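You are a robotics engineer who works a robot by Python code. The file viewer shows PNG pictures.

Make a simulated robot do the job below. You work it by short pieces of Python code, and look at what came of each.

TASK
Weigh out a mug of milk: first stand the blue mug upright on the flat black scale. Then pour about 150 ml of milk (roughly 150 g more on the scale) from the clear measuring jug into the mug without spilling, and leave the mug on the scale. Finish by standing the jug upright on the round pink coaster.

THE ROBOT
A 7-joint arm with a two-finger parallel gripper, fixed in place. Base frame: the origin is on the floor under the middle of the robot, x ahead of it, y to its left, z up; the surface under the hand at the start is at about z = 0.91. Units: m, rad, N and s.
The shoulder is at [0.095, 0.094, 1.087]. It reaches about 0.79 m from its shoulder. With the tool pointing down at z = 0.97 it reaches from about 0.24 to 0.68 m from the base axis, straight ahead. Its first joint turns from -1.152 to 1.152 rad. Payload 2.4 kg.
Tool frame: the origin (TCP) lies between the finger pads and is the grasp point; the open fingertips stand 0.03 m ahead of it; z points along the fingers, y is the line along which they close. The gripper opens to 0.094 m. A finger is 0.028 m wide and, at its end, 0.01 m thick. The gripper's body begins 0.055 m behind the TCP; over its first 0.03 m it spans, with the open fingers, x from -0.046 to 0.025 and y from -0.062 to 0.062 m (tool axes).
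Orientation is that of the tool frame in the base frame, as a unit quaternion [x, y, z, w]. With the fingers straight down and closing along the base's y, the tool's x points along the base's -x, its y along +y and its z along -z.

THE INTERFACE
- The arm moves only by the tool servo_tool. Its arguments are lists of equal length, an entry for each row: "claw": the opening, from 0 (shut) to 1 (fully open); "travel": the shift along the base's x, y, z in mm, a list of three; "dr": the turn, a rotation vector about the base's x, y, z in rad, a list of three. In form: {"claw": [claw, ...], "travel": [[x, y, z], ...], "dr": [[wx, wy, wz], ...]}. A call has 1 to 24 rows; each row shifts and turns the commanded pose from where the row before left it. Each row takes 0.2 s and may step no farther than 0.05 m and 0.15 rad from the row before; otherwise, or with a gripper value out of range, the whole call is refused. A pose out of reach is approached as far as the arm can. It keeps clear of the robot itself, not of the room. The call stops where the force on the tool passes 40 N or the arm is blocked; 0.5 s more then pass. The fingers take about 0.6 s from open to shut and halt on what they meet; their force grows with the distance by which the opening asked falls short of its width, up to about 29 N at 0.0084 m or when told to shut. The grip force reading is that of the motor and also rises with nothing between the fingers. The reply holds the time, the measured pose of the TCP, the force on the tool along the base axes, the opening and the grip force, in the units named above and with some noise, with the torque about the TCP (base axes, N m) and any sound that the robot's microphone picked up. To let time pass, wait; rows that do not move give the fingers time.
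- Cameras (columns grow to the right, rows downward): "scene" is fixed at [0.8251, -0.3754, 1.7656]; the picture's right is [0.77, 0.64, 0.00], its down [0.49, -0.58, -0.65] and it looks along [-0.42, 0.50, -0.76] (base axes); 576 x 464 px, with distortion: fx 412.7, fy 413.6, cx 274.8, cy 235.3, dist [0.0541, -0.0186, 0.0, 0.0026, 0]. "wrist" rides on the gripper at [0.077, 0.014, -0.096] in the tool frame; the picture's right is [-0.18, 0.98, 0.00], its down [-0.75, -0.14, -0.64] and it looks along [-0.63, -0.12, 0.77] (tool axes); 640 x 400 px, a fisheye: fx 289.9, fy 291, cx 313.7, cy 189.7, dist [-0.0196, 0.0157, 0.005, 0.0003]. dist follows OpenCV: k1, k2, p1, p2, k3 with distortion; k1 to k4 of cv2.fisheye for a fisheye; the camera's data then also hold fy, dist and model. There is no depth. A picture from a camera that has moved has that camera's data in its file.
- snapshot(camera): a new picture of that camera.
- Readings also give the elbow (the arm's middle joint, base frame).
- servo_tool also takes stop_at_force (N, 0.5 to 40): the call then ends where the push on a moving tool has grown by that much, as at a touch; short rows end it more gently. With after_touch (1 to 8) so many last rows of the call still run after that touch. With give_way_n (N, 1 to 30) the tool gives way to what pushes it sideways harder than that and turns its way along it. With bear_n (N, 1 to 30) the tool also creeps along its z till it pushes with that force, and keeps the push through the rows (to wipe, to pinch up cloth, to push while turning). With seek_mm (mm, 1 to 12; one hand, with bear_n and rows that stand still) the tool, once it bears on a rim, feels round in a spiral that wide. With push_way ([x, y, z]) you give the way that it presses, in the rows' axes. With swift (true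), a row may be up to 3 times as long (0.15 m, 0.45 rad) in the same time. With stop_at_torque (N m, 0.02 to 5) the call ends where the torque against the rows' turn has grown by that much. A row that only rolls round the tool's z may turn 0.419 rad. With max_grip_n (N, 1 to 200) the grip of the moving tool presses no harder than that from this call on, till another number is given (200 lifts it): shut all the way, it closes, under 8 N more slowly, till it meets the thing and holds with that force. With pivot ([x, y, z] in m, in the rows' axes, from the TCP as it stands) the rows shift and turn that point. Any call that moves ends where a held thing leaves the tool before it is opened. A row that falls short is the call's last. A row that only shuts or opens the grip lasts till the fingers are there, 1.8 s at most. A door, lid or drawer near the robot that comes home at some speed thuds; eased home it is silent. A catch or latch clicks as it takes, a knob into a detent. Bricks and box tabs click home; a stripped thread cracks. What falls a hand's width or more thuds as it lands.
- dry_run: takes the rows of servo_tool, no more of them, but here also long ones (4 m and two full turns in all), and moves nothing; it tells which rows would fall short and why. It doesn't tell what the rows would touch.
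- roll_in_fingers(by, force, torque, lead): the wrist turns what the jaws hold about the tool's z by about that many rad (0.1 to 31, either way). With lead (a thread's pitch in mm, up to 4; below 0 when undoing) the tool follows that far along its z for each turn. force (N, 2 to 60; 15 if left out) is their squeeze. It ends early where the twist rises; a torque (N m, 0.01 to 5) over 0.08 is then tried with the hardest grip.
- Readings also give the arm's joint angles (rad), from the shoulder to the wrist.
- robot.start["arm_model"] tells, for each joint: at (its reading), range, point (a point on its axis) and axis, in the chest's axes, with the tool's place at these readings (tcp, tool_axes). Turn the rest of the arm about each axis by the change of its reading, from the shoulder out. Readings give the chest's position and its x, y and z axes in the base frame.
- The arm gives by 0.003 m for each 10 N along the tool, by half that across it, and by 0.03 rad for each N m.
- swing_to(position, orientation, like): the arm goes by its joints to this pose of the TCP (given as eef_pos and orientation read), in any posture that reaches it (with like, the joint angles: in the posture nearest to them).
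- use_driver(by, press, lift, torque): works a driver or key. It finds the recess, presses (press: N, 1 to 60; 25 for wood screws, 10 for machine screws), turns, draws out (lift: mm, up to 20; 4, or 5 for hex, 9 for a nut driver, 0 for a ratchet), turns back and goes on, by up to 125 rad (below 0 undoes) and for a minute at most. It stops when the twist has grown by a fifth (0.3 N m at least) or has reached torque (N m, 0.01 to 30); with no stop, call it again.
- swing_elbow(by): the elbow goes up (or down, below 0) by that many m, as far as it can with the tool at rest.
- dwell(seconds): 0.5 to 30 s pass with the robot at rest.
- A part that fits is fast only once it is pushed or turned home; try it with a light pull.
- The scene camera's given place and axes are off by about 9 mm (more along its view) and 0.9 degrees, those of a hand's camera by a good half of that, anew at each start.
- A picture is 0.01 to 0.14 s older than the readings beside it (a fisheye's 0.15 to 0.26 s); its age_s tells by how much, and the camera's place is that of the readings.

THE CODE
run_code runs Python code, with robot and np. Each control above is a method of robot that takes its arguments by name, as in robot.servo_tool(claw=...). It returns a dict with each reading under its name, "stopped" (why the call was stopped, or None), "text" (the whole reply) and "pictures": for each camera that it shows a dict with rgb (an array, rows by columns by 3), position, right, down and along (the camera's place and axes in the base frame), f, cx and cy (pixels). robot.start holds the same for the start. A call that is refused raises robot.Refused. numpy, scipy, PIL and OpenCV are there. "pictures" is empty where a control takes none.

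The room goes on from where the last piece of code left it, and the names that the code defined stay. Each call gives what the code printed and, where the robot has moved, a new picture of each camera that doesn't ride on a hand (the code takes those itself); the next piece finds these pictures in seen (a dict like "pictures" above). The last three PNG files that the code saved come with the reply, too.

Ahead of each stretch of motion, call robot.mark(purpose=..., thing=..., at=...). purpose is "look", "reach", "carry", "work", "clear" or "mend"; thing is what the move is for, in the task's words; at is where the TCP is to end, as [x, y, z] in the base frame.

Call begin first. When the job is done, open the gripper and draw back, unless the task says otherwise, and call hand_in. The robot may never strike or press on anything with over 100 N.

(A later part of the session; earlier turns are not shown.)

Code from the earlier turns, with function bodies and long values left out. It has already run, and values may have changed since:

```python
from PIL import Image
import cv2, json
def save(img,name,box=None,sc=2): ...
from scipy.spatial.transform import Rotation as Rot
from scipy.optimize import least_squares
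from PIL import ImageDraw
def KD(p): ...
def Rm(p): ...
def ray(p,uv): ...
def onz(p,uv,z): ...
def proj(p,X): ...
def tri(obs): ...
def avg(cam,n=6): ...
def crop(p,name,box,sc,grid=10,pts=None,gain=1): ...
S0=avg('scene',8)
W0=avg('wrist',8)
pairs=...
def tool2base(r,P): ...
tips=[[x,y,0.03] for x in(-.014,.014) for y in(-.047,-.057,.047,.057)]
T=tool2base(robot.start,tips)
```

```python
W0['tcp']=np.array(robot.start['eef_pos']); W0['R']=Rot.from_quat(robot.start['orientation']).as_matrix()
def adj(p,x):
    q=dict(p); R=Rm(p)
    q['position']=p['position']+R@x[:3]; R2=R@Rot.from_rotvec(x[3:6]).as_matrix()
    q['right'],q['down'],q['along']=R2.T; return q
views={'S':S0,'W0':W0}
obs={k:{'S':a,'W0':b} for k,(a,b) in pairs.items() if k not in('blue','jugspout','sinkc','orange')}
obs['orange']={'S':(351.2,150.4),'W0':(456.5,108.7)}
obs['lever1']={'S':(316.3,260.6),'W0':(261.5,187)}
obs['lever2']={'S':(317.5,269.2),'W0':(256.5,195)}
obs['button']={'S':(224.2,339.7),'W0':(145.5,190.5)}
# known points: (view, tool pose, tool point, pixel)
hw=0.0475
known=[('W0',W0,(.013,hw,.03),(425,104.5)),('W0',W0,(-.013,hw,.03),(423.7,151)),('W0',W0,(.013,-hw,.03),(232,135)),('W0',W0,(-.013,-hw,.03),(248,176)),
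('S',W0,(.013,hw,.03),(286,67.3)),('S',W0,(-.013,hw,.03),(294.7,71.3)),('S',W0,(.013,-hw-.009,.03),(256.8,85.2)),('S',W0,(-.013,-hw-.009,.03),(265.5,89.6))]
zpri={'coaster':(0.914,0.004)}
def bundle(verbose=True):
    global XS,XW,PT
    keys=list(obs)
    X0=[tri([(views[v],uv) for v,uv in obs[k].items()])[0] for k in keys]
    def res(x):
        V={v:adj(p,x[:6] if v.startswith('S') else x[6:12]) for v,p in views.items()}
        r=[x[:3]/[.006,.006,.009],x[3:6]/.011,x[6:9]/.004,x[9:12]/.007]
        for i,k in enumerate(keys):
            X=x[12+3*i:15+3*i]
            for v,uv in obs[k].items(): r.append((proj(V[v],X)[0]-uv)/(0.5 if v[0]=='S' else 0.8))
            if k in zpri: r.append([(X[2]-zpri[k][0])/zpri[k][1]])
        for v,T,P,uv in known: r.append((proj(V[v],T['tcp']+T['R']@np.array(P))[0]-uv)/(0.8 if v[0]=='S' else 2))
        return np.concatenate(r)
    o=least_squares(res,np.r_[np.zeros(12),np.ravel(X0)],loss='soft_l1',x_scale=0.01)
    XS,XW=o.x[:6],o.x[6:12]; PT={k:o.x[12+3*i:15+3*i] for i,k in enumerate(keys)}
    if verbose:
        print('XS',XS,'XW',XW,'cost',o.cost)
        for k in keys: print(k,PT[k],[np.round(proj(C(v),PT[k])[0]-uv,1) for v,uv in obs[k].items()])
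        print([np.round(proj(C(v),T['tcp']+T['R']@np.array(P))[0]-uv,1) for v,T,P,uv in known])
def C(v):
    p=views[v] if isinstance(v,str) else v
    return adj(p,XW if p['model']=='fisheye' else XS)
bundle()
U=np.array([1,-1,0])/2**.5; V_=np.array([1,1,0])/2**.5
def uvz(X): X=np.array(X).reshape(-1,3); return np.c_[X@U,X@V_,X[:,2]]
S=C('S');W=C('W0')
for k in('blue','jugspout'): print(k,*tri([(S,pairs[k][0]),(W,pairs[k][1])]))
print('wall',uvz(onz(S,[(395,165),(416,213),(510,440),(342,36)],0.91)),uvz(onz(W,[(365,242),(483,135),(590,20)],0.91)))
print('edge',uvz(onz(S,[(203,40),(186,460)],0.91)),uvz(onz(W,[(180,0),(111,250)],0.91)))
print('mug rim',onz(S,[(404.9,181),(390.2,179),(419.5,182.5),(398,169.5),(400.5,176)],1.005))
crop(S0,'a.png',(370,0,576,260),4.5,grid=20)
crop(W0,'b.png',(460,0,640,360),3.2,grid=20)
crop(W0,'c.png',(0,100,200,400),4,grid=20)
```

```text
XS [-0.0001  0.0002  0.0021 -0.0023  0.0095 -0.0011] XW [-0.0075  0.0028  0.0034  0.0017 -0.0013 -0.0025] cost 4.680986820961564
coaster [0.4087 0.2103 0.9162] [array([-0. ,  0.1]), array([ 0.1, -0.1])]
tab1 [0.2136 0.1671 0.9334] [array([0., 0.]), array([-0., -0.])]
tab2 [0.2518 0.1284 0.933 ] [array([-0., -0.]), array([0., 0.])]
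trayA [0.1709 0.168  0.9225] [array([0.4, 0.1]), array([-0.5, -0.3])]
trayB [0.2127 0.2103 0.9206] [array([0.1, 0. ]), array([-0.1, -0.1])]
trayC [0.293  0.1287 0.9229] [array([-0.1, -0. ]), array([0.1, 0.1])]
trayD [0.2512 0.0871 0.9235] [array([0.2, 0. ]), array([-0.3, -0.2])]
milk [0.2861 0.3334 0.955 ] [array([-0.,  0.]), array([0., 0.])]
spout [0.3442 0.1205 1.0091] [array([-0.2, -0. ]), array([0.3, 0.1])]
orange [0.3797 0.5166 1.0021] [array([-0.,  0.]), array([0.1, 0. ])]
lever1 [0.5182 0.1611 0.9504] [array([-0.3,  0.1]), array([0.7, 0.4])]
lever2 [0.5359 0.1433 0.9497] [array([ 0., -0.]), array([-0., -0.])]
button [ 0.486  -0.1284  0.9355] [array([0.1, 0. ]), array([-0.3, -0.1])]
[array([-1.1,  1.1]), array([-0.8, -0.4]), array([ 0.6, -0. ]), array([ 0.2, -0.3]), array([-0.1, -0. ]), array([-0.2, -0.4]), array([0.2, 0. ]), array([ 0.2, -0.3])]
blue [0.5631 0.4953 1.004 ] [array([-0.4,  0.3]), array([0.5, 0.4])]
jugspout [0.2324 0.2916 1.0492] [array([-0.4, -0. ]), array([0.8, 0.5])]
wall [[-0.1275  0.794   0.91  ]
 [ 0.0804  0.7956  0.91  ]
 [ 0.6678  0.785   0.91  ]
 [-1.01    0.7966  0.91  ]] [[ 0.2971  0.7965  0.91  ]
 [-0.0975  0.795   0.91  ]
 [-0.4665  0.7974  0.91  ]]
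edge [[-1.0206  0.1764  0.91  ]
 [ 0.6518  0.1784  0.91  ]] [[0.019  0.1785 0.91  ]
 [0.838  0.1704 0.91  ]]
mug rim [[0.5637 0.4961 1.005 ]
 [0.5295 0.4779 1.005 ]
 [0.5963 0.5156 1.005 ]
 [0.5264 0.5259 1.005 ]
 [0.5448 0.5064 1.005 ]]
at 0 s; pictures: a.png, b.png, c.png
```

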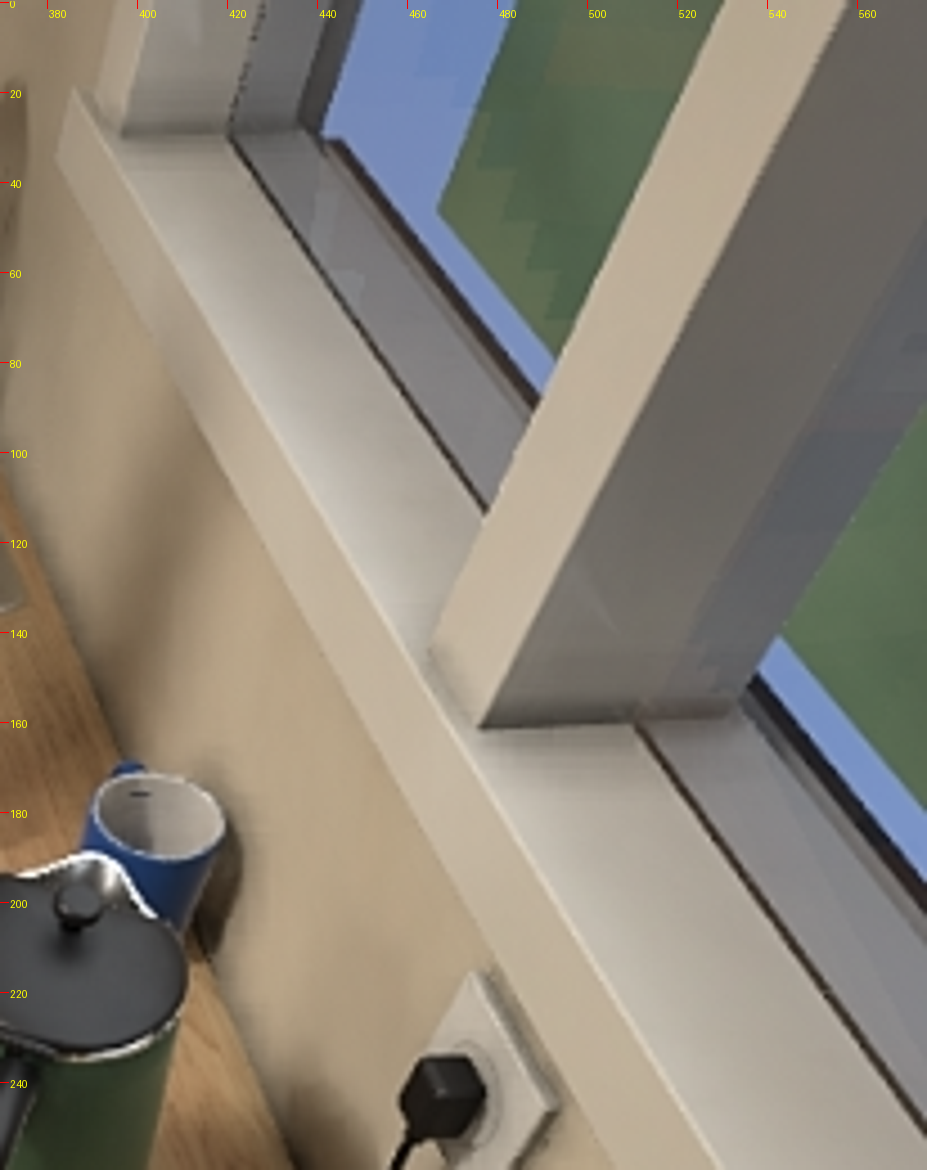

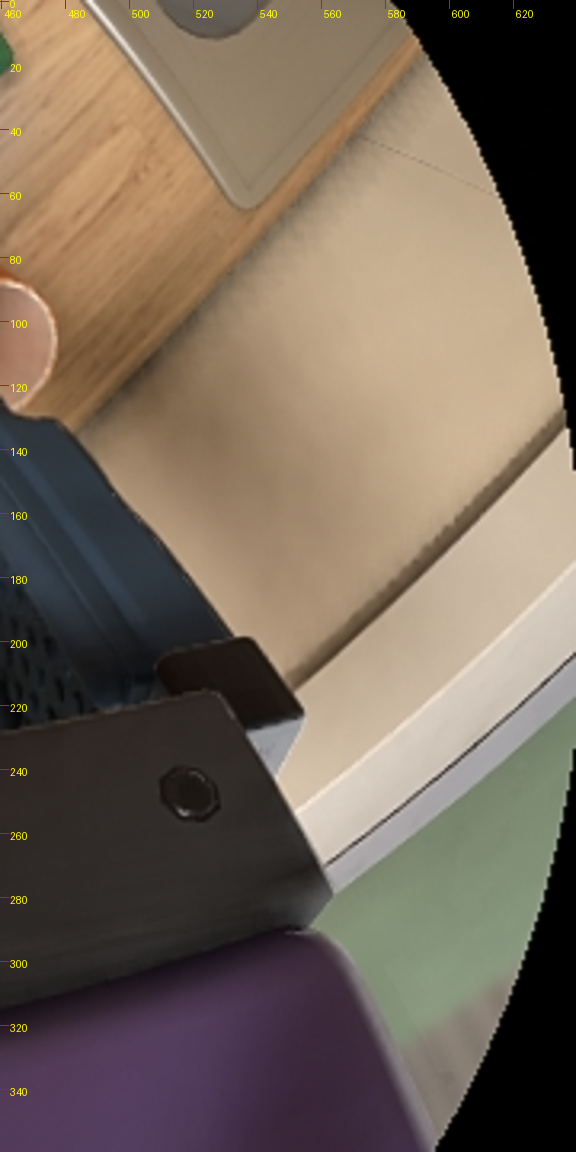

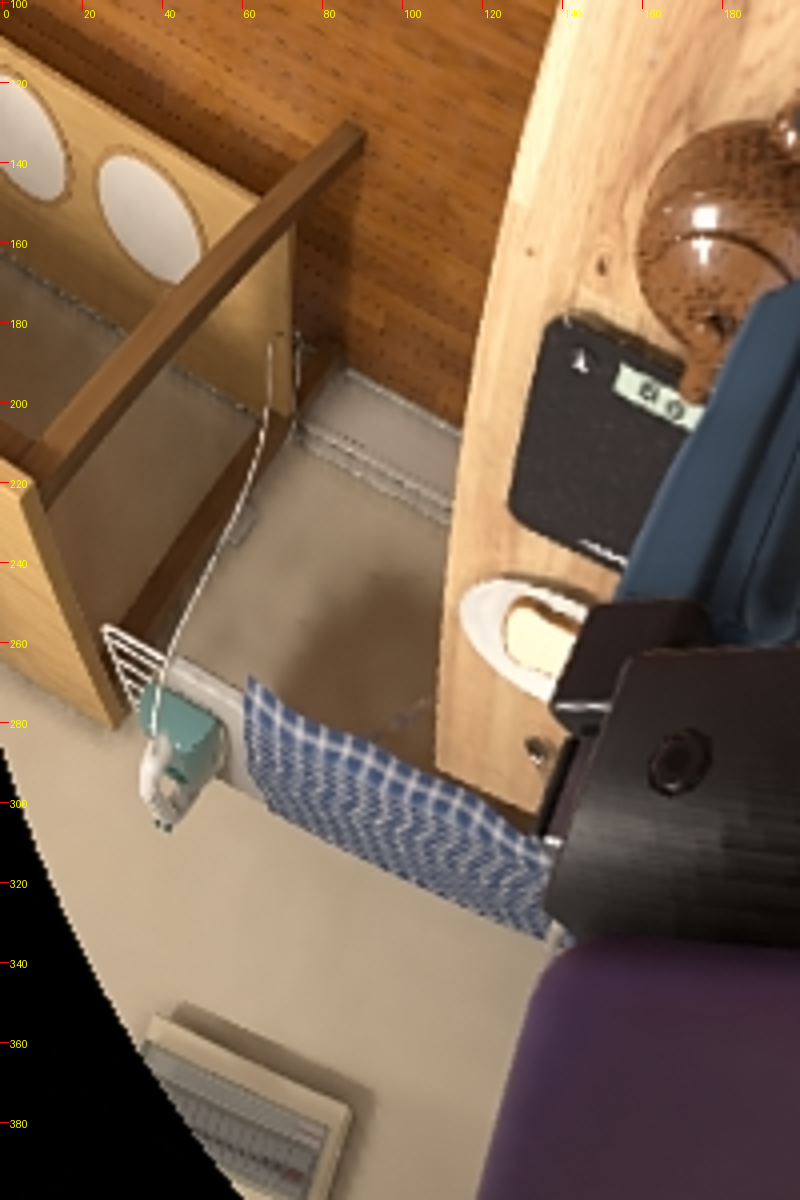

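```python
def circ(c,r,z,n=60):
    t=np.linspace(0,2*np.pi,n,endpoint=False); return np.c_[c[0]+r*np.cos(t),c[1]+r*np.sin(t),np.full(n,z)]
def fitcirc(sets,x0,fixz=None):
    def res(x):
        z=x[3] if fixz is None else fixz
        return np.concatenate([np.hypot(*(onz(p,uv,z)[:,:2]-x[:2]).T)-x[2] for p,uv in sets])*1000
    o=least_squares(res,x0); return o.x,np.round(o.fun,1)
def px(box,sc,L): return [(box[0]+x/sc-.5,box[1]+y/sc-.5) for x,y in L]
bs=(250,130);bw=(270,10)
print('jug rim',*fitcirc([(S,px(bs,12,[(720,300),(700,230),(655,185),(582,148),(690,375),(620,428),(520,452),(400,450)])),(W,px(bw,8,[(700,170),(820,255),(895,375),(918,480),(900,590),(725,810),(560,858),(400,842),(240,755),(160,640)]))],[.286,.333,.06,1.05]))
print('milk',*fitcirc([(S,px(bs,12,[(230,615),(440,479),(654,625),(440,768),(300,515),(590,520),(300,728),(590,728)])),(W,px(bw,8,[(215,360),(480,100),(760,370),(490,614),(300,170),(680,180),(300,545),(680,540)]))],[.286,.333,.05,.955]))
print('jug base',*fitcirc([(S,px(bs,12,[(245,770),(300,848),(440,893),(570,855),(635,780)]))],[.286,.333,.05,.91],fixz=0.912))
print('mug',*fitcirc([(S,px((370,155),12,[(248,295),(300,215),(400,200),(520,230),(602,335),(550,410),(450,437),(310,395)])),(W,px((390,0),5,[(147,1015),(180,955),(232,925),(165,1058),(220,1072),(285,1050)]))],[.563,.495,.038,1.0]))
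print('handle top',tri([(S,(320.5,157.5)),(W,(384.3,115.5))]),'handle bottom',tri([(S,(318.5,185)),(W,(372.5,92.5))]))
print('handle root',onz(W,px(bw,8,[(735,765),(830,680),(870,890),(965,810)]),1.04))
print('scale',uvz(onz(S,px((200,315),8,[(90,200),(85,920),(160,133),(630,97),(712,165),(792,890),(720,945),(160,998)]),0.932)))
print('display',uvz(onz(S,px((200,315),8,[(289,153),(510,137),(514,223),(292,241)]),0.932)))
print('kettle base',*fitcirc([(S,[(330,265),(336,285),(352,297),(372,300.5),(392,294),(403,276)])],[.59,.24,.09,.91],fixz=0.92))
crop(S0,'a.png',(300,170,530,464),4,grid=20)
print('coaster',*fitcirc([(S,px((205,190),9,[(645,420),(790,305),(942,420),(795,533),(690,338),(900,345),(690,500),(900,495)])),(W,px((170,0),7,[(560,880),(725,738),(893,890),(735,1037),(605,780),(845,785),(610,990),(850,990)]))],[.41,.21,.04,.915]))
```

```text
jug rim [0.287  0.3348 0.0582 1.0551] [ 0.   0.3  0.  -0.3  0.4  0.8 -0.6 -0.5 -0.1  0.1  0.1  0.3 -0.4 -0.  -0.5 -0.4  0.6  0.4]
milk [0.2869 0.3335 0.0509 0.956 ] [ 0.3 -0.2 -0.4  0.1 -0.3  0.3  0.2 -0.5 -0.3  0.2  0.3  0.1  0.1 -0.4  0.   0.4]
jug base [0.2867 0.3343 0.0486 0.91  ] [-0.1 -0.1  0.7 -0.9  0.4]
mug [0.5629 0.4963 0.0389 1.0056] [-0.5  0.6 -0.4  0.5 -0.  -1.1  0.9  1.1 -0.4 -0.4 -0.3 -0.  -0.2  0.2]
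handle top (array([0.357 , 0.3903, 1.0434]), [array([ 0.2, -0.1]), array([-0.3, -0.2])]) handle bottom (array([0.3615, 0.3907, 0.9453]), [array([ 0.3, -0.2]), array([-0.5, -0.3])])
handle root [[0.3396 0.3619 1.04  ]
 [0.3267 0.3789 1.04  ]
 [0.3659 0.3825 1.04  ]
 [0.3531 0.3998 1.04  ]]
scale [[0.4295 0.2234 0.932 ]
 [0.6105 0.2243 0.932 ]
 [0.4114 0.2423 0.932 ]
 [0.4119 0.3722 0.932 ]
 [0.4341 0.3925 0.932 ]
 [0.6187 0.3901 0.932 ]
 [0.629  0.3718 0.932 ]
 [0.6287 0.2417 0.932 ]]
display [[0.4205 0.2774 0.932 ]
 [0.421  0.3381 0.932 ]
 [0.4463 0.3373 0.932 ]
 [0.4462 0.2775 0.932 ]]
kettle base [0.6175 0.2386 0.0896 0.91  ] [-1.2  1.1  1.2 -0.7 -1.7  1.4]
coaster [0.4091 0.2095 0.0441 0.918 ] [-0.1  0.3  0.3  0.1 -0.9 -0.3  0.5 -1.3 -0.2  0.1  0.2  0.6 -0.1  0.7  0.4 -0.3]
at 0 s; pictures: a.png
```

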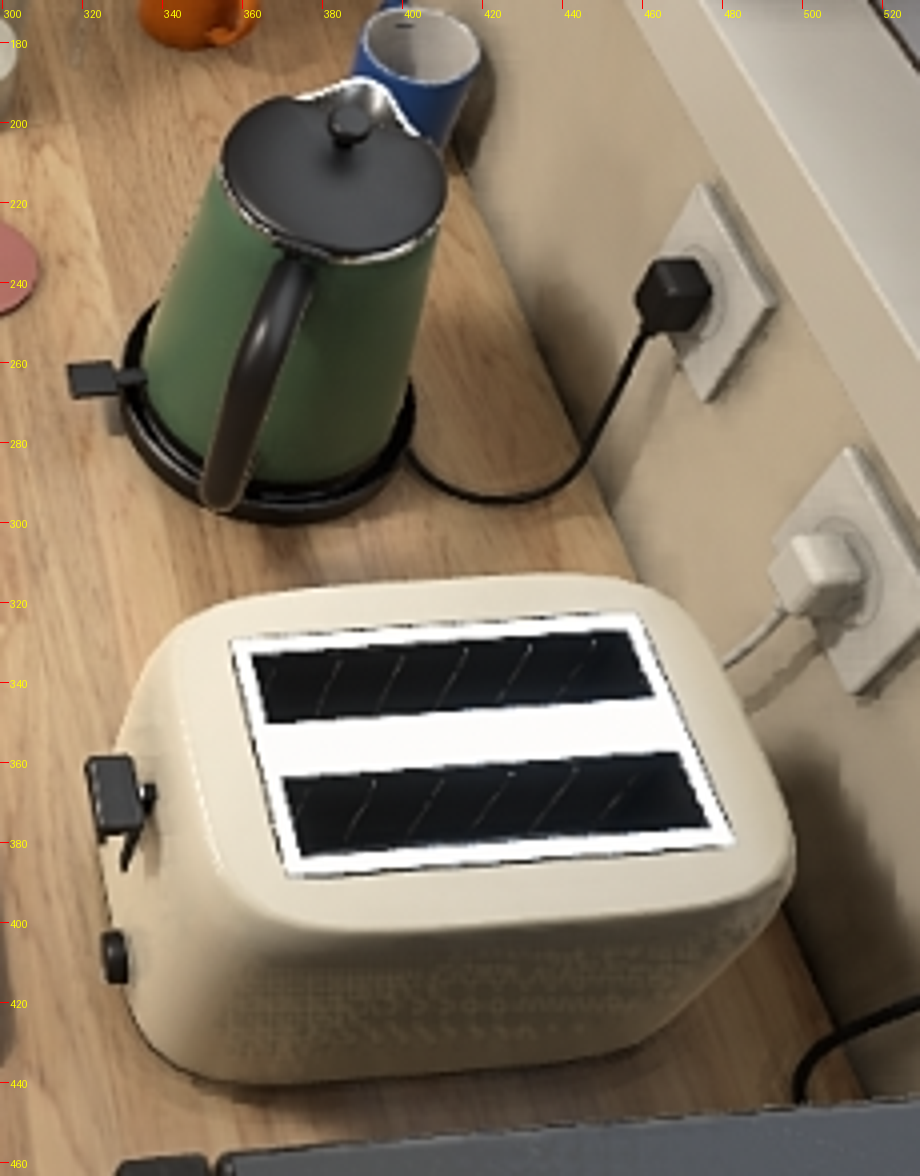

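```python
AM=robot.start['arm_model']; q0=np.array(AM['at']); RNG=np.array(AM['range']); CH=np.array([0,0,1.12])
PTS=np.array(AM['point'])+CH; AX=np.array(AM['axis']); AX/=np.linalg.norm(AX,axis=1,keepdims=True)
TCP0=np.array(AM['tcp'])+CH; R0=Rot.from_matrix(np.array(AM['tool_axes']).T).as_matrix()
def fk(q,full=False):
    R=np.eye(3);t=np.zeros(3);J=[]
    for i in range(7):
        J.append(R@PTS[i]+t)
        Ri=Rot.from_rotvec(AX[i]*(q[i]-q0[i])).as_matrix()
        t=t+R@(PTS[i]-Ri@PTS[i]); R=R@Ri
    return (R@TCP0+t,R@R0,np.array(J)) if full else (R@TCP0+t,R@R0)
def ik(p,R,qi,w=0.003):
    def res(q):
        a,b=fk(q); return np.r_[(a-p),0.2*Rot.from_matrix(b@R.T).as_rotvec(),w*(q-qi)]
    o=least_squares(res,np.clip(qi,RNG[:,0]+.021,RNG[:,1]-.021),bounds=(RNG[:,0]+.02,RNG[:,1]-.02))
    return o.x,np.linalg.norm(o.fun[:6])
d2r=np.deg2rad
def dirv(az): return np.array([np.cos(d2r(az)),np.sin(d2r(az)),0])
Z=np.array([0,0,1.])
def toolR(az,tilt,flip=False):
    # fingers lean toward azimuth az by tilt from straight down; camera on the near (trailing) side unless flip
    d=dirv(az);t=d2r(tilt); z=d*np.sin(t)-Z*np.cos(t); x=-(d*np.cos(t)+Z*np.sin(t))
    if flip:x=-x
    return np.c_[x,np.cross(z,x),z]
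MUG=np.array([0.563,0.496,0.912])
for phi in(-39,-49,-60):
  for tilt in(15,20,25,30):
    p=MUG+0.037*dirv(phi); p[2]=1.000
    q,e=ik(p,toolR(phi+90,tilt),q0); print(phi,tilt,np.round(q,2),round(e,4))
JUG=np.array([0.287,0.334,0.912]); JAZ=218
for al in(0,15,25,35,45):
  for flip in(False,True):
    p=JUG-0.092*dirv(JAZ); p[2]=1.01
    best=[]
    for s7 in(-2.5,0,2.5):
        qi=q0.copy();qi[6]=s7
        q,e=ik(p,toolR(JAZ,al,flip),qi)
        if e<0.002: best.append(np.round(q,2))
    print(al,flip,best)
```

```text
-39 15 [-0.66 -0.    1.35  0.2   0.06  1.29 -0.24] 0.0109
-39 20 [-0.62 -0.04  1.28  0.36  0.08  1.16 -0.25] 0.0007
-39 25 [-0.54 -0.13  1.14  0.68  0.12  0.9  -0.27] 0.0001
-39 30 [-0.48 -0.2   1.06  0.86  0.16  0.72 -0.3 ] 0.0001
-49 15 [-0.67 -0.01  1.34  0.21  0.01  1.3  -0.05] 0.0056
-49 20 [-0.6  -0.08  1.19  0.55  0.01  1.05 -0.03] 0.0002
-49 25 [-0.56 -0.14  1.08  0.79  0.01  0.84 -0.03] 0.0001
-49 30 [-0.51 -0.19  1.02  0.95  0.01  0.65 -0.01] 0.0001
-60 15 [-0.67 -0.02  1.31  0.28 -0.04  1.29  0.17] 0.0014
-60 20 [-0.62 -0.09  1.13  0.66 -0.07  1.01  0.21] 0.0002
-60 25 [-0.59 -0.13  1.05  0.86 -0.11  0.81  0.26] 0.0001
-60 30 [-0.57 -0.16  0.99  1.01 -0.17  0.64  0.32] 0.0001
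0 False [array([-0.65, -0.23,  0.54,  1.7 , -0.  ,  0.9 , -2.92]), array([-0.39, -0.57,  0.58,  1.63, -0.  ,  0.93, -2.84])]
0 True [array([-1.05,  0.3 ,  0.55,  1.69,  0.  ,  0.9 ,  0.09]), array([-0.74, -0.12,  0.54,  1.71, -0.  ,  0.89,  0.19]), array([-0.45, -0.5 ,  0.57,  1.65, -0.  ,  0.92,  0.29])]
15 False [array([-0.68, -0.18,  0.7 ,  1.44,  0.05,  1.26, -2.97]), array([-0.47, -0.45,  0.73,  1.39,  0.07,  1.28, -2.92])]
15 True [array([-0.96,  0.19,  0.71,  1.44,  0.03,  1.26,  0.09]), array([-0.73, -0.1 ,  0.7 ,  1.45,  0.05,  1.25,  0.15]), array([-0.52, -0.38,  0.72,  1.4 ,  0.06,  1.27,  0.21])]
25 False [array([-0.66, -0.19,  0.83,  1.24,  0.08,  1.5 , -2.98]), array([-0.51, -0.38,  0.85,  1.2 ,  0.09,  1.51, -2.94])]
25 True [array([-0.92,  0.15,  0.83,  1.25,  0.05,  1.5 ,  0.09]), array([-0.74, -0.08,  0.83,  1.25,  0.07,  1.49,  0.14]), array([-0.55, -0.32,  0.85,  1.22,  0.09,  1.51,  0.19])]
35 False [array([-0.65, -0.18,  0.98,  1.03,  0.1 ,  1.74, -2.98]), array([-0.55, -0.31,  0.99,  1.  ,  0.12,  1.75, -2.96])]
35 True [array([-0.9 ,  0.13,  0.97,  1.04,  0.06,  1.74,  0.1 ]), array([-0.75, -0.07,  0.97,  1.04,  0.09,  1.73,  0.14]), array([-0.59, -0.26,  0.98,  1.01,  0.11,  1.75,  0.18])]
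45 False [array([-0.69, -0.13,  1.13,  0.8 ,  0.12,  1.99, -2.98]), array([-0.67, -0.15,  1.13,  0.8 ,  0.12,  1.99, -2.98])]
45 True [array([-0.85,  0.07,  1.13,  0.81,  0.09,  1.99,  0.12]), array([-0.76, -0.05,  1.13,  0.8 ,  0.11,  1.99,  0.14]), array([-0.68, -0.14,  1.13,  0.8 ,  0.12,  1.99,  0.16])]
at 0 s; pictures: none, as the robot has not moved
```

```python
S=C('S')
def P(u,v,z): return u*U+v*V_+z*Z
# jug liquid model (local: x to spout, z up, origin base centre)
g=np.mgrid[-.06:.06:.002,-.06:.06:.002,.004:.143:.002].reshape(3,-1).T+.001
g=g[np.hypot(g[:,0],g[:,1])<0.0475+(0.0565-0.0475)*g[:,2]/.143]
def vol(th,lip):
    t=d2r(th); h=-g[:,0]*np.sin(t)+g[:,2]*np.cos(t); hl=-lip[0]*np.sin(t)+lip[2]*np.cos(t); return (h<hl).sum()*8e-3
print('V0',(g[:,2]<0.044).sum()*8e-3)
for th in range(50,84,3): print(th,round(vol(th,(0.067,0,.139))),round(vol(th,(0.0565,0,.143))))
def jugR(az,th):
    d=dirv(az); R=np.c_[d,np.cross(Z,d),Z]; return R@Rot.from_rotvec([0,d2r(th),0]).as_matrix()
LIP=np.array([0.069,0,0.139])
def toolpose(lip,az,th,al,flip,G):
    Rj=jugR(az,th); return lip+Rj@(G-LIP),Rj@toolR(0,al,flip)
boxes=[((-.014,-.03,-.055),(.014,.03,.03)),((-.03,-.05,-.125),(.03,.05,-.055)),((-.048,-.022,-.115),(0,.022,-.06)),((-.04,-.04,-.24),(.04,.04,-.12)),((.03,-.012,-.135),(.1,.04,-.08))]
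disp=np.array([P(u,v,.932) for u in(.424,.434,.444) for v in np.linspace(.282,.334,7)])
def hidden(p,R,mug,lip,az,th):
    s=np.linspace(0,.62,125)[None,:,None]; X=disp[:,None]+(S['position']-disp)[:,None]*s
    L=(X-p)@R; h=np.zeros(X.shape[:2],bool)
    for a,b in boxes: h|=((L>a)&(L<b)).all(-1)
    m=(np.hypot(X[...,0]-mug[0],X[...,1]-mug[1])<.039)&(X[...,2]<1.027)
    Lj=(X-lip)@jugR(az,th)+LIP; inj=(np.hypot(Lj[...,0],Lj[...,1])<.049+.01*Lj[...,2]/.143)&(Lj[...,2]>0)&(Lj[...,2]<.143)
    return h.any(1).mean(),m.any(1).mean(),(inj&(X[...,2]<lip[2]+.003)).any(1).mean(),inj.any(1).mean()
for mu,mv in((.535,.29),(.56,.29),(.575,.30)):
  mug=P(mu,mv,.932)
  for al in(15,30):
    for az in(-15,0,15,30,45):
        lip=mug-0.01*dirv(az); lip[2]=1.046
        out=[]
        for flip in(False,True):
            p,R=toolpose(lip,az,72,al,flip,np.array([-.092,0,.093]))
            qi=np.array([.2,0,.8,.6,0,1.5,2.5 if flip else -.5]); q,e=ik(p,R,qi,0.001)
            out.append((np.round(hidden(p,R,mug,lip,az,72),2),round(e,3)))
        print(mu,mv,al,az,out,np.round(q,2))
```

```text
V0 301.824
50 443 583
53 377 523
56 313 457
59 255 392
62 199 329
65 149 270
68 106 216
71 69 165
74 38 120
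77 15 80
80 2 45
83 0 18
0.535 0.29 15 -15 [(array([1.  , 0.  , 0.  , 0.62]), np.float64(0.085)), (array([1.  , 0.  , 0.  , 0.62]), np.float64(0.086))] [ 0.11  0.22  0.63  1.19 -0.1   1.99  2.98]
0.535 0.29 15 0 [(array([1.  , 0.  , 0.  , 0.38]), np.float64(0.075)), (array([1.  , 0.  , 0.  , 0.38]), np.float64(0.075))] [ 0.04  0.26  0.66  1.15 -0.38  1.99  2.73]
0.535 0.29 15 15 [(array([0.9 , 0.  , 0.  , 0.19]), np.float64(0.053)), (array([1.  , 0.  , 0.  , 0.19]), np.float64(0.053))] [-0.09  0.39  0.73  1.04 -0.63  1.99  2.41]
0.535 0.29 15 30 [(array([0.62, 0.  , 0.  , 0.  ]), np.float64(0.025)), (array([1., 0., 0., 0.]), np.float64(0.025))] [-0.13  0.42  0.82  0.88 -0.8   1.99  2.14]
0.535 0.29 15 45 [(array([0.43, 0.  , 0.  , 0.  ]), np.float64(0.0)), (array([1., 0., 0., 0.]), np.float64(0.0))] [ 0.18  0.02  0.85  0.81 -0.88  1.99  1.99]
0.535 0.29 30 -15 [(array([0.  , 0.  , 0.  , 0.62]), np.float64(0.044)), (array([0.86, 0.  , 0.  , 0.62]), np.float64(0.047))] [ 0.06  0.29  0.62  1.09 -0.08  1.99  2.98]
0.535 0.29 30 0 [(array([0.  , 0.  , 0.  , 0.38]), np.float64(0.039)), (array([0.95, 0.  , 0.  , 0.38]), np.float64(0.039))] [ 0.13  0.17  0.63  1.07 -0.26  1.99  2.77]
0.535 0.29 30 15 [(array([0.  , 0.  , 0.  , 0.19]), np.float64(0.025)), (array([1.  , 0.  , 0.  , 0.19]), np.float64(0.025))] [ 0.05  0.26  0.69  0.97 -0.45  1.99  2.46]
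0.535 0.29 30 30 [(array([0., 0., 0., 0.]), np.float64(0.007)), (array([1., 0., 0., 0.]), np.float64(0.007))] [ 0.03  0.28  0.77  0.83 -0.59  1.99  2.18]
0.535 0.29 30 45 [(array([0., 0., 0., 0.]), np.float64(0.0)), (array([1., 0., 0., 0.]), np.float64(0.0))] [ 0.27 -0.02  0.76  0.84 -0.65  1.9   2.01]
0.56 0.29 15 -15 [(array([1.  , 0.  , 0.  , 0.86]), np.float64(0.094)), (array([1.  , 0.  , 0.  , 0.86]), np.float64(0.095))] [ 0.16  0.17  0.67  1.11 -0.11  1.99  2.98]
0.56 0.29 15 0 [(array([1.  , 0.  , 0.  , 0.57]), np.float64(0.083)), (array([1.  , 0.  , 0.  , 0.57]), np.float64(0.083))] [ 0.06  0.25  0.71  1.06 -0.41  1.99  2.69]
0.56 0.29 15 15 [(array([1.  , 0.  , 0.  , 0.29]), np.float64(0.06)), (array([1.  , 0.  , 0.  , 0.29]), np.float64(0.06))] [-0.05  0.36  0.78  0.94 -0.66  1.99  2.37]
0.56 0.29 15 30 [(array([1., 0., 0., 0.]), np.float64(0.033)), (array([1., 0., 0., 0.]), np.float64(0.033))] [-0.07  0.37  0.88  0.78 -0.83  1.99  2.1 ]
0.56 0.29 15 45 [(array([1., 0., 0., 0.]), np.float64(0.005)), (array([1., 0., 0., 0.]), np.float64(0.005))] [ 0.    0.28  0.99  0.55 -0.94  1.99  1.84]
0.56 0.29 30 -15 [(array([0.95, 0.  , 0.  , 0.86]), np.float64(0.054)), (array([0.95, 0.  , 0.  , 0.86]), np.float64(0.055))] [ 0.13  0.22  0.67  1.01 -0.09  1.99  2.98]
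0.56 0.29 30 0 [(array([1.  , 0.  , 0.  , 0.57]), np.float64(0.047)), (array([1.  , 0.  , 0.  , 0.57]), np.float64(0.047))] [ 0.16  0.16  0.69  0.98 -0.28  1.99  2.74]
0.56 0.29 30 15 [(array([0.67, 0.  , 0.  , 0.29]), np.float64(0.033)), (array([1.  , 0.  , 0.  , 0.29]), np.float64(0.033))] [ 0.09  0.23  0.75  0.87 -0.47  1.99  2.43]
0.56 0.29 30 30 [(array([0.52, 0.  , 0.  , 0.  ]), np.float64(0.016)), (array([1., 0., 0., 0.]), np.float64(0.016))] [ 0.08  0.23  0.83  0.72 -0.61  1.99  2.14]
0.56 0.29 30 45 [(array([0.52, 0.  , 0.  , 0.  ]), np.float64(0.0)), (array([1., 0., 0., 0.]), np.float64(0.0))] [ 0.27 -0.    0.91  0.56 -0.69  1.99  1.9 ]
0.575 0.3 15 -15 [(array([1.  , 0.  , 0.05, 1.  ]), np.float64(0.102)), (array([1.  , 0.  , 0.05, 1.  ]), np.float64(0.103))] [ 0.17  0.16  0.7   1.05 -0.11  1.99  2.98]
0.575 0.3 15 0 [(array([1.  , 0.  , 0.  , 0.71]), np.float64(0.091)), (array([1.  , 0.  , 0.  , 0.71]), np.float64(0.091))] [ 0.07  0.23  0.74  1.   -0.41  1.99  2.69]
0.575 0.3 15 15 [(array([1.  , 0.  , 0.  , 0.43]), np.float64(0.068)), (array([1.  , 0.  , 0.  , 0.43]), np.float64(0.068))] [-0.03  0.33  0.82  0.88 -0.67  1.99  2.36]
0.575 0.3 15 30 [(array([1.  , 0.  , 0.  , 0.14]), np.float64(0.041)), (array([1.  , 0.  , 0.  , 0.14]), np.float64(0.041))] [-0.04  0.33  0.92  0.7  -0.85  1.99  2.08]
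0.575 0.3 15 45 [(array([1., 0., 0., 0.]), np.float64(0.014)), (array([1., 0., 0., 0.]), np.float64(0.014))] [ 0.04  0.22  1.04  0.47 -0.96  1.99  1.81]
0.575 0.3 30 -15 [(array([1.  , 0.  , 0.05, 1.  ]), np.float64(0.061)), (array([1.  , 0.  , 0.05, 1.  ]), np.float64(0.063))] [ 0.14  0.2   0.7   0.94 -0.08  1.99  2.98]
0.575 0.3 30 0 [(array([1.  , 0.  , 0.  , 0.71]), np.float64(0.055)), (array([1.  , 0.  , 0.  , 0.71]), np.float64(0.055))] [ 0.17  0.14  0.73  0.91 -0.28  1.99  2.74]
0.575 0.3 30 15 [(array([1.  , 0.  , 0.  , 0.43]), np.float64(0.042)), (array([1.  , 0.  , 0.  , 0.43]), np.float64(0.042))] [ 0.11  0.21  0.79  0.8  -0.47  1.99  2.42]
0.575 0.3 30 30 [(array([1.  , 0.  , 0.  , 0.14]), np.float64(0.025)), (array([1.  , 0.  , 0.  , 0.14]), np.float64(0.025))] [ 0.11  0.2   0.87  0.65 -0.62  1.99  2.13]
0.575 0.3 30 45 [(array([1., 0., 0., 0.]), np.float64(0.009)), (array([1., 0., 0., 0.]), np.float64(0.009))] [ 0.17  0.12  0.98  0.43 -0.72  1.99  1.84]
at 0 s; pictures: none, as the robot has not moved
```

```python
for mu,mv in((.52,.305),(.53,.305),(.53,.28)):
  mug=P(mu,mv,.932)
  for al in(25,30,35):
    for az in(45,55,65,75):
        lip=mug-0.01*dirv(az); lip[2]=1.046
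        out=[]
        for th in(58,66,75):
            p,R=toolpose(lip,az,th,al,False,np.array([-.092,0,.093]))
            q,e=ik(p,R,np.array([.25,0,.8,.6,-.7,1.5,-1.]),0.003)
            out.append(np.round(hidden(p,R,mug,lip,az,th),2)[[0,1,3]].tolist())
        print(mu,mv,al,az,out,np.round(q,2),round(e,3))
```

```text
0.52 0.305 25 45 [[0.0, 0.29, 0.14], [0.0, 0.29, 0.14], [0.0, 0.29, 0.24]] [ 0.15  0.03  0.81  0.8  -0.76  1.99 -1.12] 0.0
0.52 0.305 25 55 [[0.0, 0.29, 0.05], [0.0, 0.29, 0.05], [0.05, 0.29, 0.14]] [ 0.2  -0.03  0.76  0.89 -0.8   1.85 -1.21] 0.0
0.52 0.305 25 65 [[0.0, 0.29, 0.0], [0.05, 0.29, 0.0], [0.29, 0.29, 0.05]] [ 0.21 -0.06  0.72  0.97 -0.84  1.71 -1.3 ] 0.0
0.52 0.305 25 75 [[0.0, 0.29, 0.0], [0.19, 0.29, 0.0], [0.48, 0.29, 0.0]] [ 0.23 -0.09  0.67  1.05 -0.86  1.56 -1.38] 0.0
0.52 0.305 30 45 [[0.0, 0.29, 0.14], [0.0, 0.29, 0.14], [0.0, 0.29, 0.24]] [ 0.19 -0.    0.78  0.82 -0.69  1.96 -1.11] 0.0
0.52 0.305 30 55 [[0.0, 0.29, 0.05], [0.0, 0.29, 0.05], [0.0, 0.29, 0.14]] [ 0.21 -0.03  0.74  0.89 -0.73  1.83 -1.22] 0.0
0.52 0.305 30 65 [[0.0, 0.29, 0.0], [0.0, 0.29, 0.0], [0.14, 0.29, 0.05]] [ 0.23 -0.05  0.7   0.95 -0.76  1.7  -1.32] 0.0
0.52 0.305 30 75 [[0.0, 0.29, 0.0], [0.1, 0.29, 0.0], [0.43, 0.29, 0.0]] [ 0.25 -0.08  0.67  1.01 -0.78  1.56 -1.42] 0.0
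0.52 0.305 35 45 [[0.0, 0.29, 0.14], [0.0, 0.29, 0.14], [0.0, 0.29, 0.24]] [ 0.21  0.01  0.74  0.84 -0.61  1.92 -1.11] 0.0
0.52 0.305 35 55 [[0.0, 0.29, 0.05], [0.0, 0.29, 0.05], [0.0, 0.29, 0.14]] [ 0.22 -0.02  0.72  0.88 -0.65  1.81 -1.23] 0.0
0.52 0.305 35 65 [[0.0, 0.29, 0.0], [0.0, 0.29, 0.0], [0.05, 0.29, 0.05]] [ 0.24 -0.05  0.69  0.93 -0.68  1.69 -1.35] 0.0
0.52 0.305 35 75 [[0.0, 0.29, 0.0], [0.0, 0.29, 0.0], [0.29, 0.29, 0.0]] [ 0.27 -0.08  0.66  0.98 -0.7   1.57 -1.47] 0.0
0.53 0.305 25 45 [[0.0, 0.0, 0.1], [0.0, 0.0, 0.14], [0.19, 0.0, 0.14]] [ 0.01  0.23  0.87  0.69 -0.8   1.99 -1.2 ] 0.001
0.53 0.305 25 55 [[0.0, 0.0, 0.0], [0.0, 0.0, 0.0], [0.38, 0.0, 0.05]] [ 0.2  -0.03  0.81  0.81 -0.81  1.87 -1.25] 0.0
0.53 0.305 25 65 [[0.0, 0.0, 0.0], [0.14, 0.0, 0.0], [0.52, 0.0, 0.0]] [ 0.22 -0.05  0.76  0.9  -0.84  1.72 -1.33] 0.0
0.53 0.305 25 75 [[0.05, 0.0, 0.0], [0.43, 0.0, 0.0], [0.71, 0.0, 0.0]] [ 0.24 -0.08  0.71  0.98 -0.87  1.57 -1.41] 0.0
0.53 0.305 30 45 [[0.0, 0.0, 0.1], [0.0, 0.0, 0.14], [0.05, 0.0, 0.14]] [ 0.2   0.    0.83  0.72 -0.7   1.99 -1.15] 0.0
0.53 0.305 30 55 [[0.0, 0.0, 0.0], [0.0, 0.0, 0.0], [0.14, 0.0, 0.05]] [ 0.21 -0.02  0.79  0.8  -0.74  1.85 -1.26] 0.0
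0.53 0.305 30 65 [[0.0, 0.0, 0.0], [0.05, 0.0, 0.0], [0.38, 0.0, 0.0]] [ 0.23 -0.05  0.74  0.87 -0.76  1.71 -1.36] 0.0
0.53 0.305 30 75 [[0.0, 0.0, 0.0], [0.24, 0.0, 0.0], [0.57, 0.0, 0.0]] [ 0.25 -0.08  0.71  0.94 -0.78  1.58 -1.45] 0.0
0.53 0.305 35 45 [[0.0, 0.0, 0.1], [0.0, 0.0, 0.14], [0.0, 0.0, 0.14]] [ 0.21  0.01  0.79  0.75 -0.62  1.95 -1.14] 0.0
0.53 0.305 35 55 [[0.0, 0.0, 0.0], [0.0, 0.0, 0.0], [0.05, 0.0, 0.05]] [ 0.23 -0.02  0.76  0.8  -0.66  1.83 -1.26] 0.0
0.53 0.305 35 65 [[0.0, 0.0, 0.0], [0.0, 0.0, 0.0], [0.24, 0.0, 0.0]] [ 0.25 -0.04  0.73  0.85 -0.68  1.71 -1.38] 0.0
0.53 0.305 35 75 [[0.0, 0.0, 0.0], [0.1, 0.0, 0.0], [0.43, 0.0, 0.0]] [ 0.27 -0.07  0.7   0.9  -0.7   1.58 -1.5 ] 0.0
0.53 0.28 25 45 [[0.0, 0.0, 0.0], [0.0, 0.0, 0.0], [0.0, 0.0, 0.0]] [ 0.21  0.01  0.78  0.86 -0.77  1.94 -1.13] 0.0
0.53 0.28 25 55 [[0.0, 0.0, 0.0], [0.0, 0.0, 0.0], [0.0, 0.0, 0.0]] [ 0.23 -0.02  0.73  0.94 -0.81  1.8  -1.23] 0.0
0.53 0.28 25 65 [[0.0, 0.0, 0.0], [0.0, 0.0, 0.0], [0.05, 0.0, 0.0]] [ 0.24 -0.04  0.69  1.02 -0.84  1.66 -1.31] 0.0
0.53 0.28 25 75 [[0.0, 0.0, 0.0], [0.0, 0.0, 0.0], [0.14, 0.0, 0.0]] [ 0.26 -0.07  0.65  1.09 -0.87  1.52 -1.39] 0.0
0.53 0.28 30 45 [[0.0, 0.0, 0.0], [0.0, 0.0, 0.0], [0.0, 0.0, 0.0]] [ 0.22  0.02  0.75  0.87 -0.7   1.91 -1.13] 0.0
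0.53 0.28 30 55 [[0.0, 0.0, 0.0], [0.0, 0.0, 0.0], [0.0, 0.0, 0.0]] [ 0.24 -0.01  0.71  0.93 -0.74  1.78 -1.24] 0.0
0.53 0.28 30 65 [[0.0, 0.0, 0.0], [0.0, 0.0, 0.0], [0.0, 0.0, 0.0]] [ 0.26 -0.04  0.68  1.   -0.77  1.65 -1.34] 0.0
0.53 0.28 30 75 [[0.0, 0.0, 0.0], [0.0, 0.0, 0.0], [0.05, 0.0, 0.0]] [ 0.28 -0.07  0.64  1.06 -0.79  1.52 -1.44] 0.0
0.53 0.28 35 45 [[0.0, 0.0, 0.0], [0.0, 0.0, 0.0], [0.0, 0.0, 0.0]] [ 0.24  0.02  0.72  0.88 -0.62  1.88 -1.13] 0.0
0.53 0.28 35 55 [[0.0, 0.0, 0.0], [0.0, 0.0, 0.0], [0.0, 0.0, 0.0]] [ 0.26 -0.01  0.69  0.93 -0.66  1.76 -1.26] 0.0
0.53 0.28 35 65 [[0.0, 0.0, 0.0], [0.0, 0.0, 0.0], [0.0, 0.0, 0.0]] [ 0.27 -0.03  0.66  0.97 -0.68  1.64 -1.38] 0.0
0.53 0.28 35 75 [[0.0, 0.0, 0.0], [0.0, 0.0, 0.0], [0.0, 0.0, 0.0]] [ 0.3  -0.06  0.64  1.02 -0.7   1.52 -1.49] 0.0
at 0 s; pictures: none, as the robot has not moved
```

```python
from scipy.spatial.transform import Slerp, RotationSpline
from scipy.interpolate import CubicSpline, PchipInterpolator
CMD={'p':np.array([0.256,0.3225,1.2943]),'R':toolR(0,0),'c':1.0}
def rows_from(poses,claws):
    p,R=CMD['p'],CMD['R']; tr=[];dr=[]
    for a,b in poses:
        tr.append(((a-p)*1000).tolist()); dr.append(Rot.from_matrix(b@R.T).as_rotvec().tolist()); p,R=a,b
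    return dict(claw=[float(c) for c in claws],travel=tr,dr=dr)
def brief(r):
    global LAST
    LAST=r
    e=Rot.from_matrix(Rot.from_quat(r['orientation']).as_matrix()@CMD['R'].T).as_rotvec()
    print('t',r['time_s'],'stop',r['stopped'],'pos',r['eef_pos'],'err mm',np.round((np.array(r['eef_pos'])-CMD['p'])*1000,1),'rot',np.round(e,3),'F',r['contact_force'],'T',r['ft_torque'],'w',r['width'],'g',r['grasp_force'],'q',r['joint angles'])
def run(poses,claws=None,show=True,**kw):
    if claws is None: claws=[CMD['c']]*len(poses)
    for i in range(0,len(poses),24):
        r=robot.servo_tool(**rows_from(poses[i:i+24],claws[i:i+24]),**kw)
        CMD['p'],CMD['R']=poses[i:i+24][-1]; CMD['c']=claws[i:i+24][-1]
        if r['stopped']:
            brief(r); print(r['text'])
            CMD['p']=np.array(r['eef_pos']); CMD['R']=Rot.from_quat(r['orientation']).as_matrix(); return r
    global LAST; LAST=r
    if show: brief(r)
    return r
def ease(n,a=0.3):
    t=np.linspace(0,1,2001); v=np.minimum(1,np.minimum(t,1-t)/a); v=0.5-0.5*np.cos(np.pi*v); s=np.cumsum(v); s=(s-s[0])/(s[-1]-s[0])
    return np.interp(np.arange(1,n+1)/n,t,s)
def line(p,R,n,a=0.3):
    rv=Rot.from_matrix(R@CMD['R'].T).as_rotvec()
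    return [(CMD['p']+(p-CMD['p'])*s,Rot.from_rotvec(rv*s).as_matrix()@CMD['R']) for s in ease(n,a)]
def stats(poses):
    r=rows_from(poses,[0]*len(poses)); print(len(poses),'rows; max step',np.linalg.norm(r['travel'],axis=1).max().round(1),'max turn',np.linalg.norm(r['dr'],axis=1).max().round(3))
def dry(poses,step=1):
    ps=poses[step-1::step]
    if (len(poses)%step): ps=ps+[poses[-1]]
    print(robot.dry_run(**rows_from(ps,[CMD['c']]*len(ps)))['text'])
def wshot(name,n=5):
    p=avg('wrist',n); p['tcp']=np.array(LAST['eef_pos']); p['R']=Rot.from_quat(LAST['orientation']).as_matrix(); views[name]=p; return p
PHI=-45; RG=toolR(PHI+90,23)
GM=np.array([0.563,0.496,0])+0.0325*dirv(PHI)-0.004*dirv(PHI+90)+1.000*Z
PRE=GM-0.075*RG[:,2]
ss=ease(14); poses=line(PRE,RG,14)
poses=[(a+Z*0.035*np.sin(np.pi*s),b) for (a,b),s in zip(poses,ss)]
stats(poses); dry(poses+[(GM,RG)])
robot.mark(purpose='reach',thing='blue mug',at=GM.tolist())
r=run(poses,list(1-(1-0.45)*ss))
W1=wshot('W1'); 
pts=np.r_[circ((.563,.496),.0389,1.005)]
crop(W1,'a.png',(0,0,640,400),2,grid=40,pts=proj(C('W1'),pts))
```

```text
14 rows; max step 45.9 max turn 0.09
every row is in reach
t 3.5 stop None pos [0.5625, 0.4506, 1.0717] err mm [0.1 1.1 2.7] rot [-0.004  0.003  0.001] F [-0.8, 1.3, -0.3] T [-0.01, 0.01, 0.01] w 0.0433 g 0.1 q [-0.52, -0.182, 0.894, 0.881, 0.038, 0.97, -0.099]
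at 4 s; pictures: scene, a.png
```

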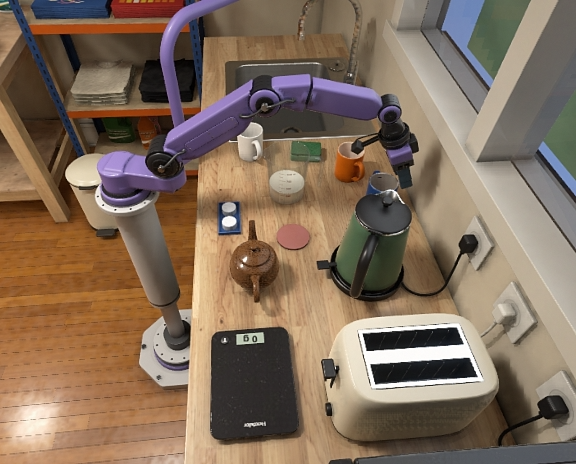

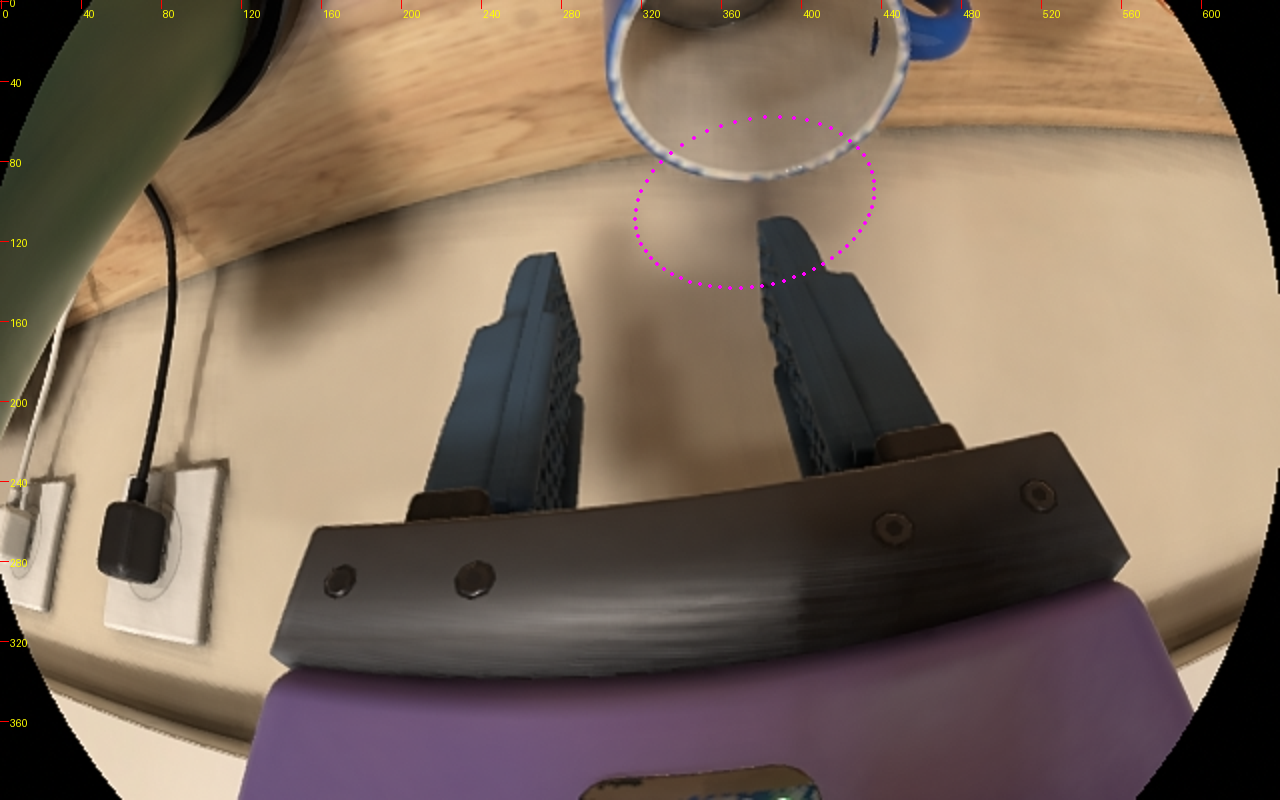

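```python
print(r['text'])
S1=avg('scene',6); views['S1']=S1
W1b=wshot('W1b')
crop(S1,'a.png',(330,90,450,225),8)
crop(W1b,'b.png',(280,0,500,130),6)
d=np.abs(S1['rgb'].astype(int)-S0['rgb']).sum(2); Image.fromarray(np.clip(d*2,0,255).astype(np.uint8)).resize((1152,928)).save('c.png')
print(np.abs(W1b['rgb'].astype(int)-W1['rgb']).mean(), W1b['position'],W1['position'])
```

```text
time_s: 3.5
eef_pos: [0.5625, 0.4506, 1.0717]
orientation: [-0.376, 0.906, 0.075, 0.182]
contact_force: [-0.8, 1.3, -0.3]
ft_torque: [-0.01, 0.01, 0.01]
width: 0.0433
grasp_force: 0.1
joint angles: [-0.52, -0.182, 0.894, 0.881, 0.038, 0.97, -0.099]
elbow: [0.3011, 0.222, 1.2833]
joints allow a turn about the tool's z of: [3.142, -2.967]
chest position: [-0.0001, 0.0004, 1.1196]
chest axes: [[1.0, 0.0, 0.0], [0.0, 1.0, 0.0], [0.0, 0.0, 1.0]]
1.0120559895833334 [0.4774 0.3845 1.1288] [0.4774 0.3845 1.1288]
at 4 s; pictures: a.png, b.png, c.png
```

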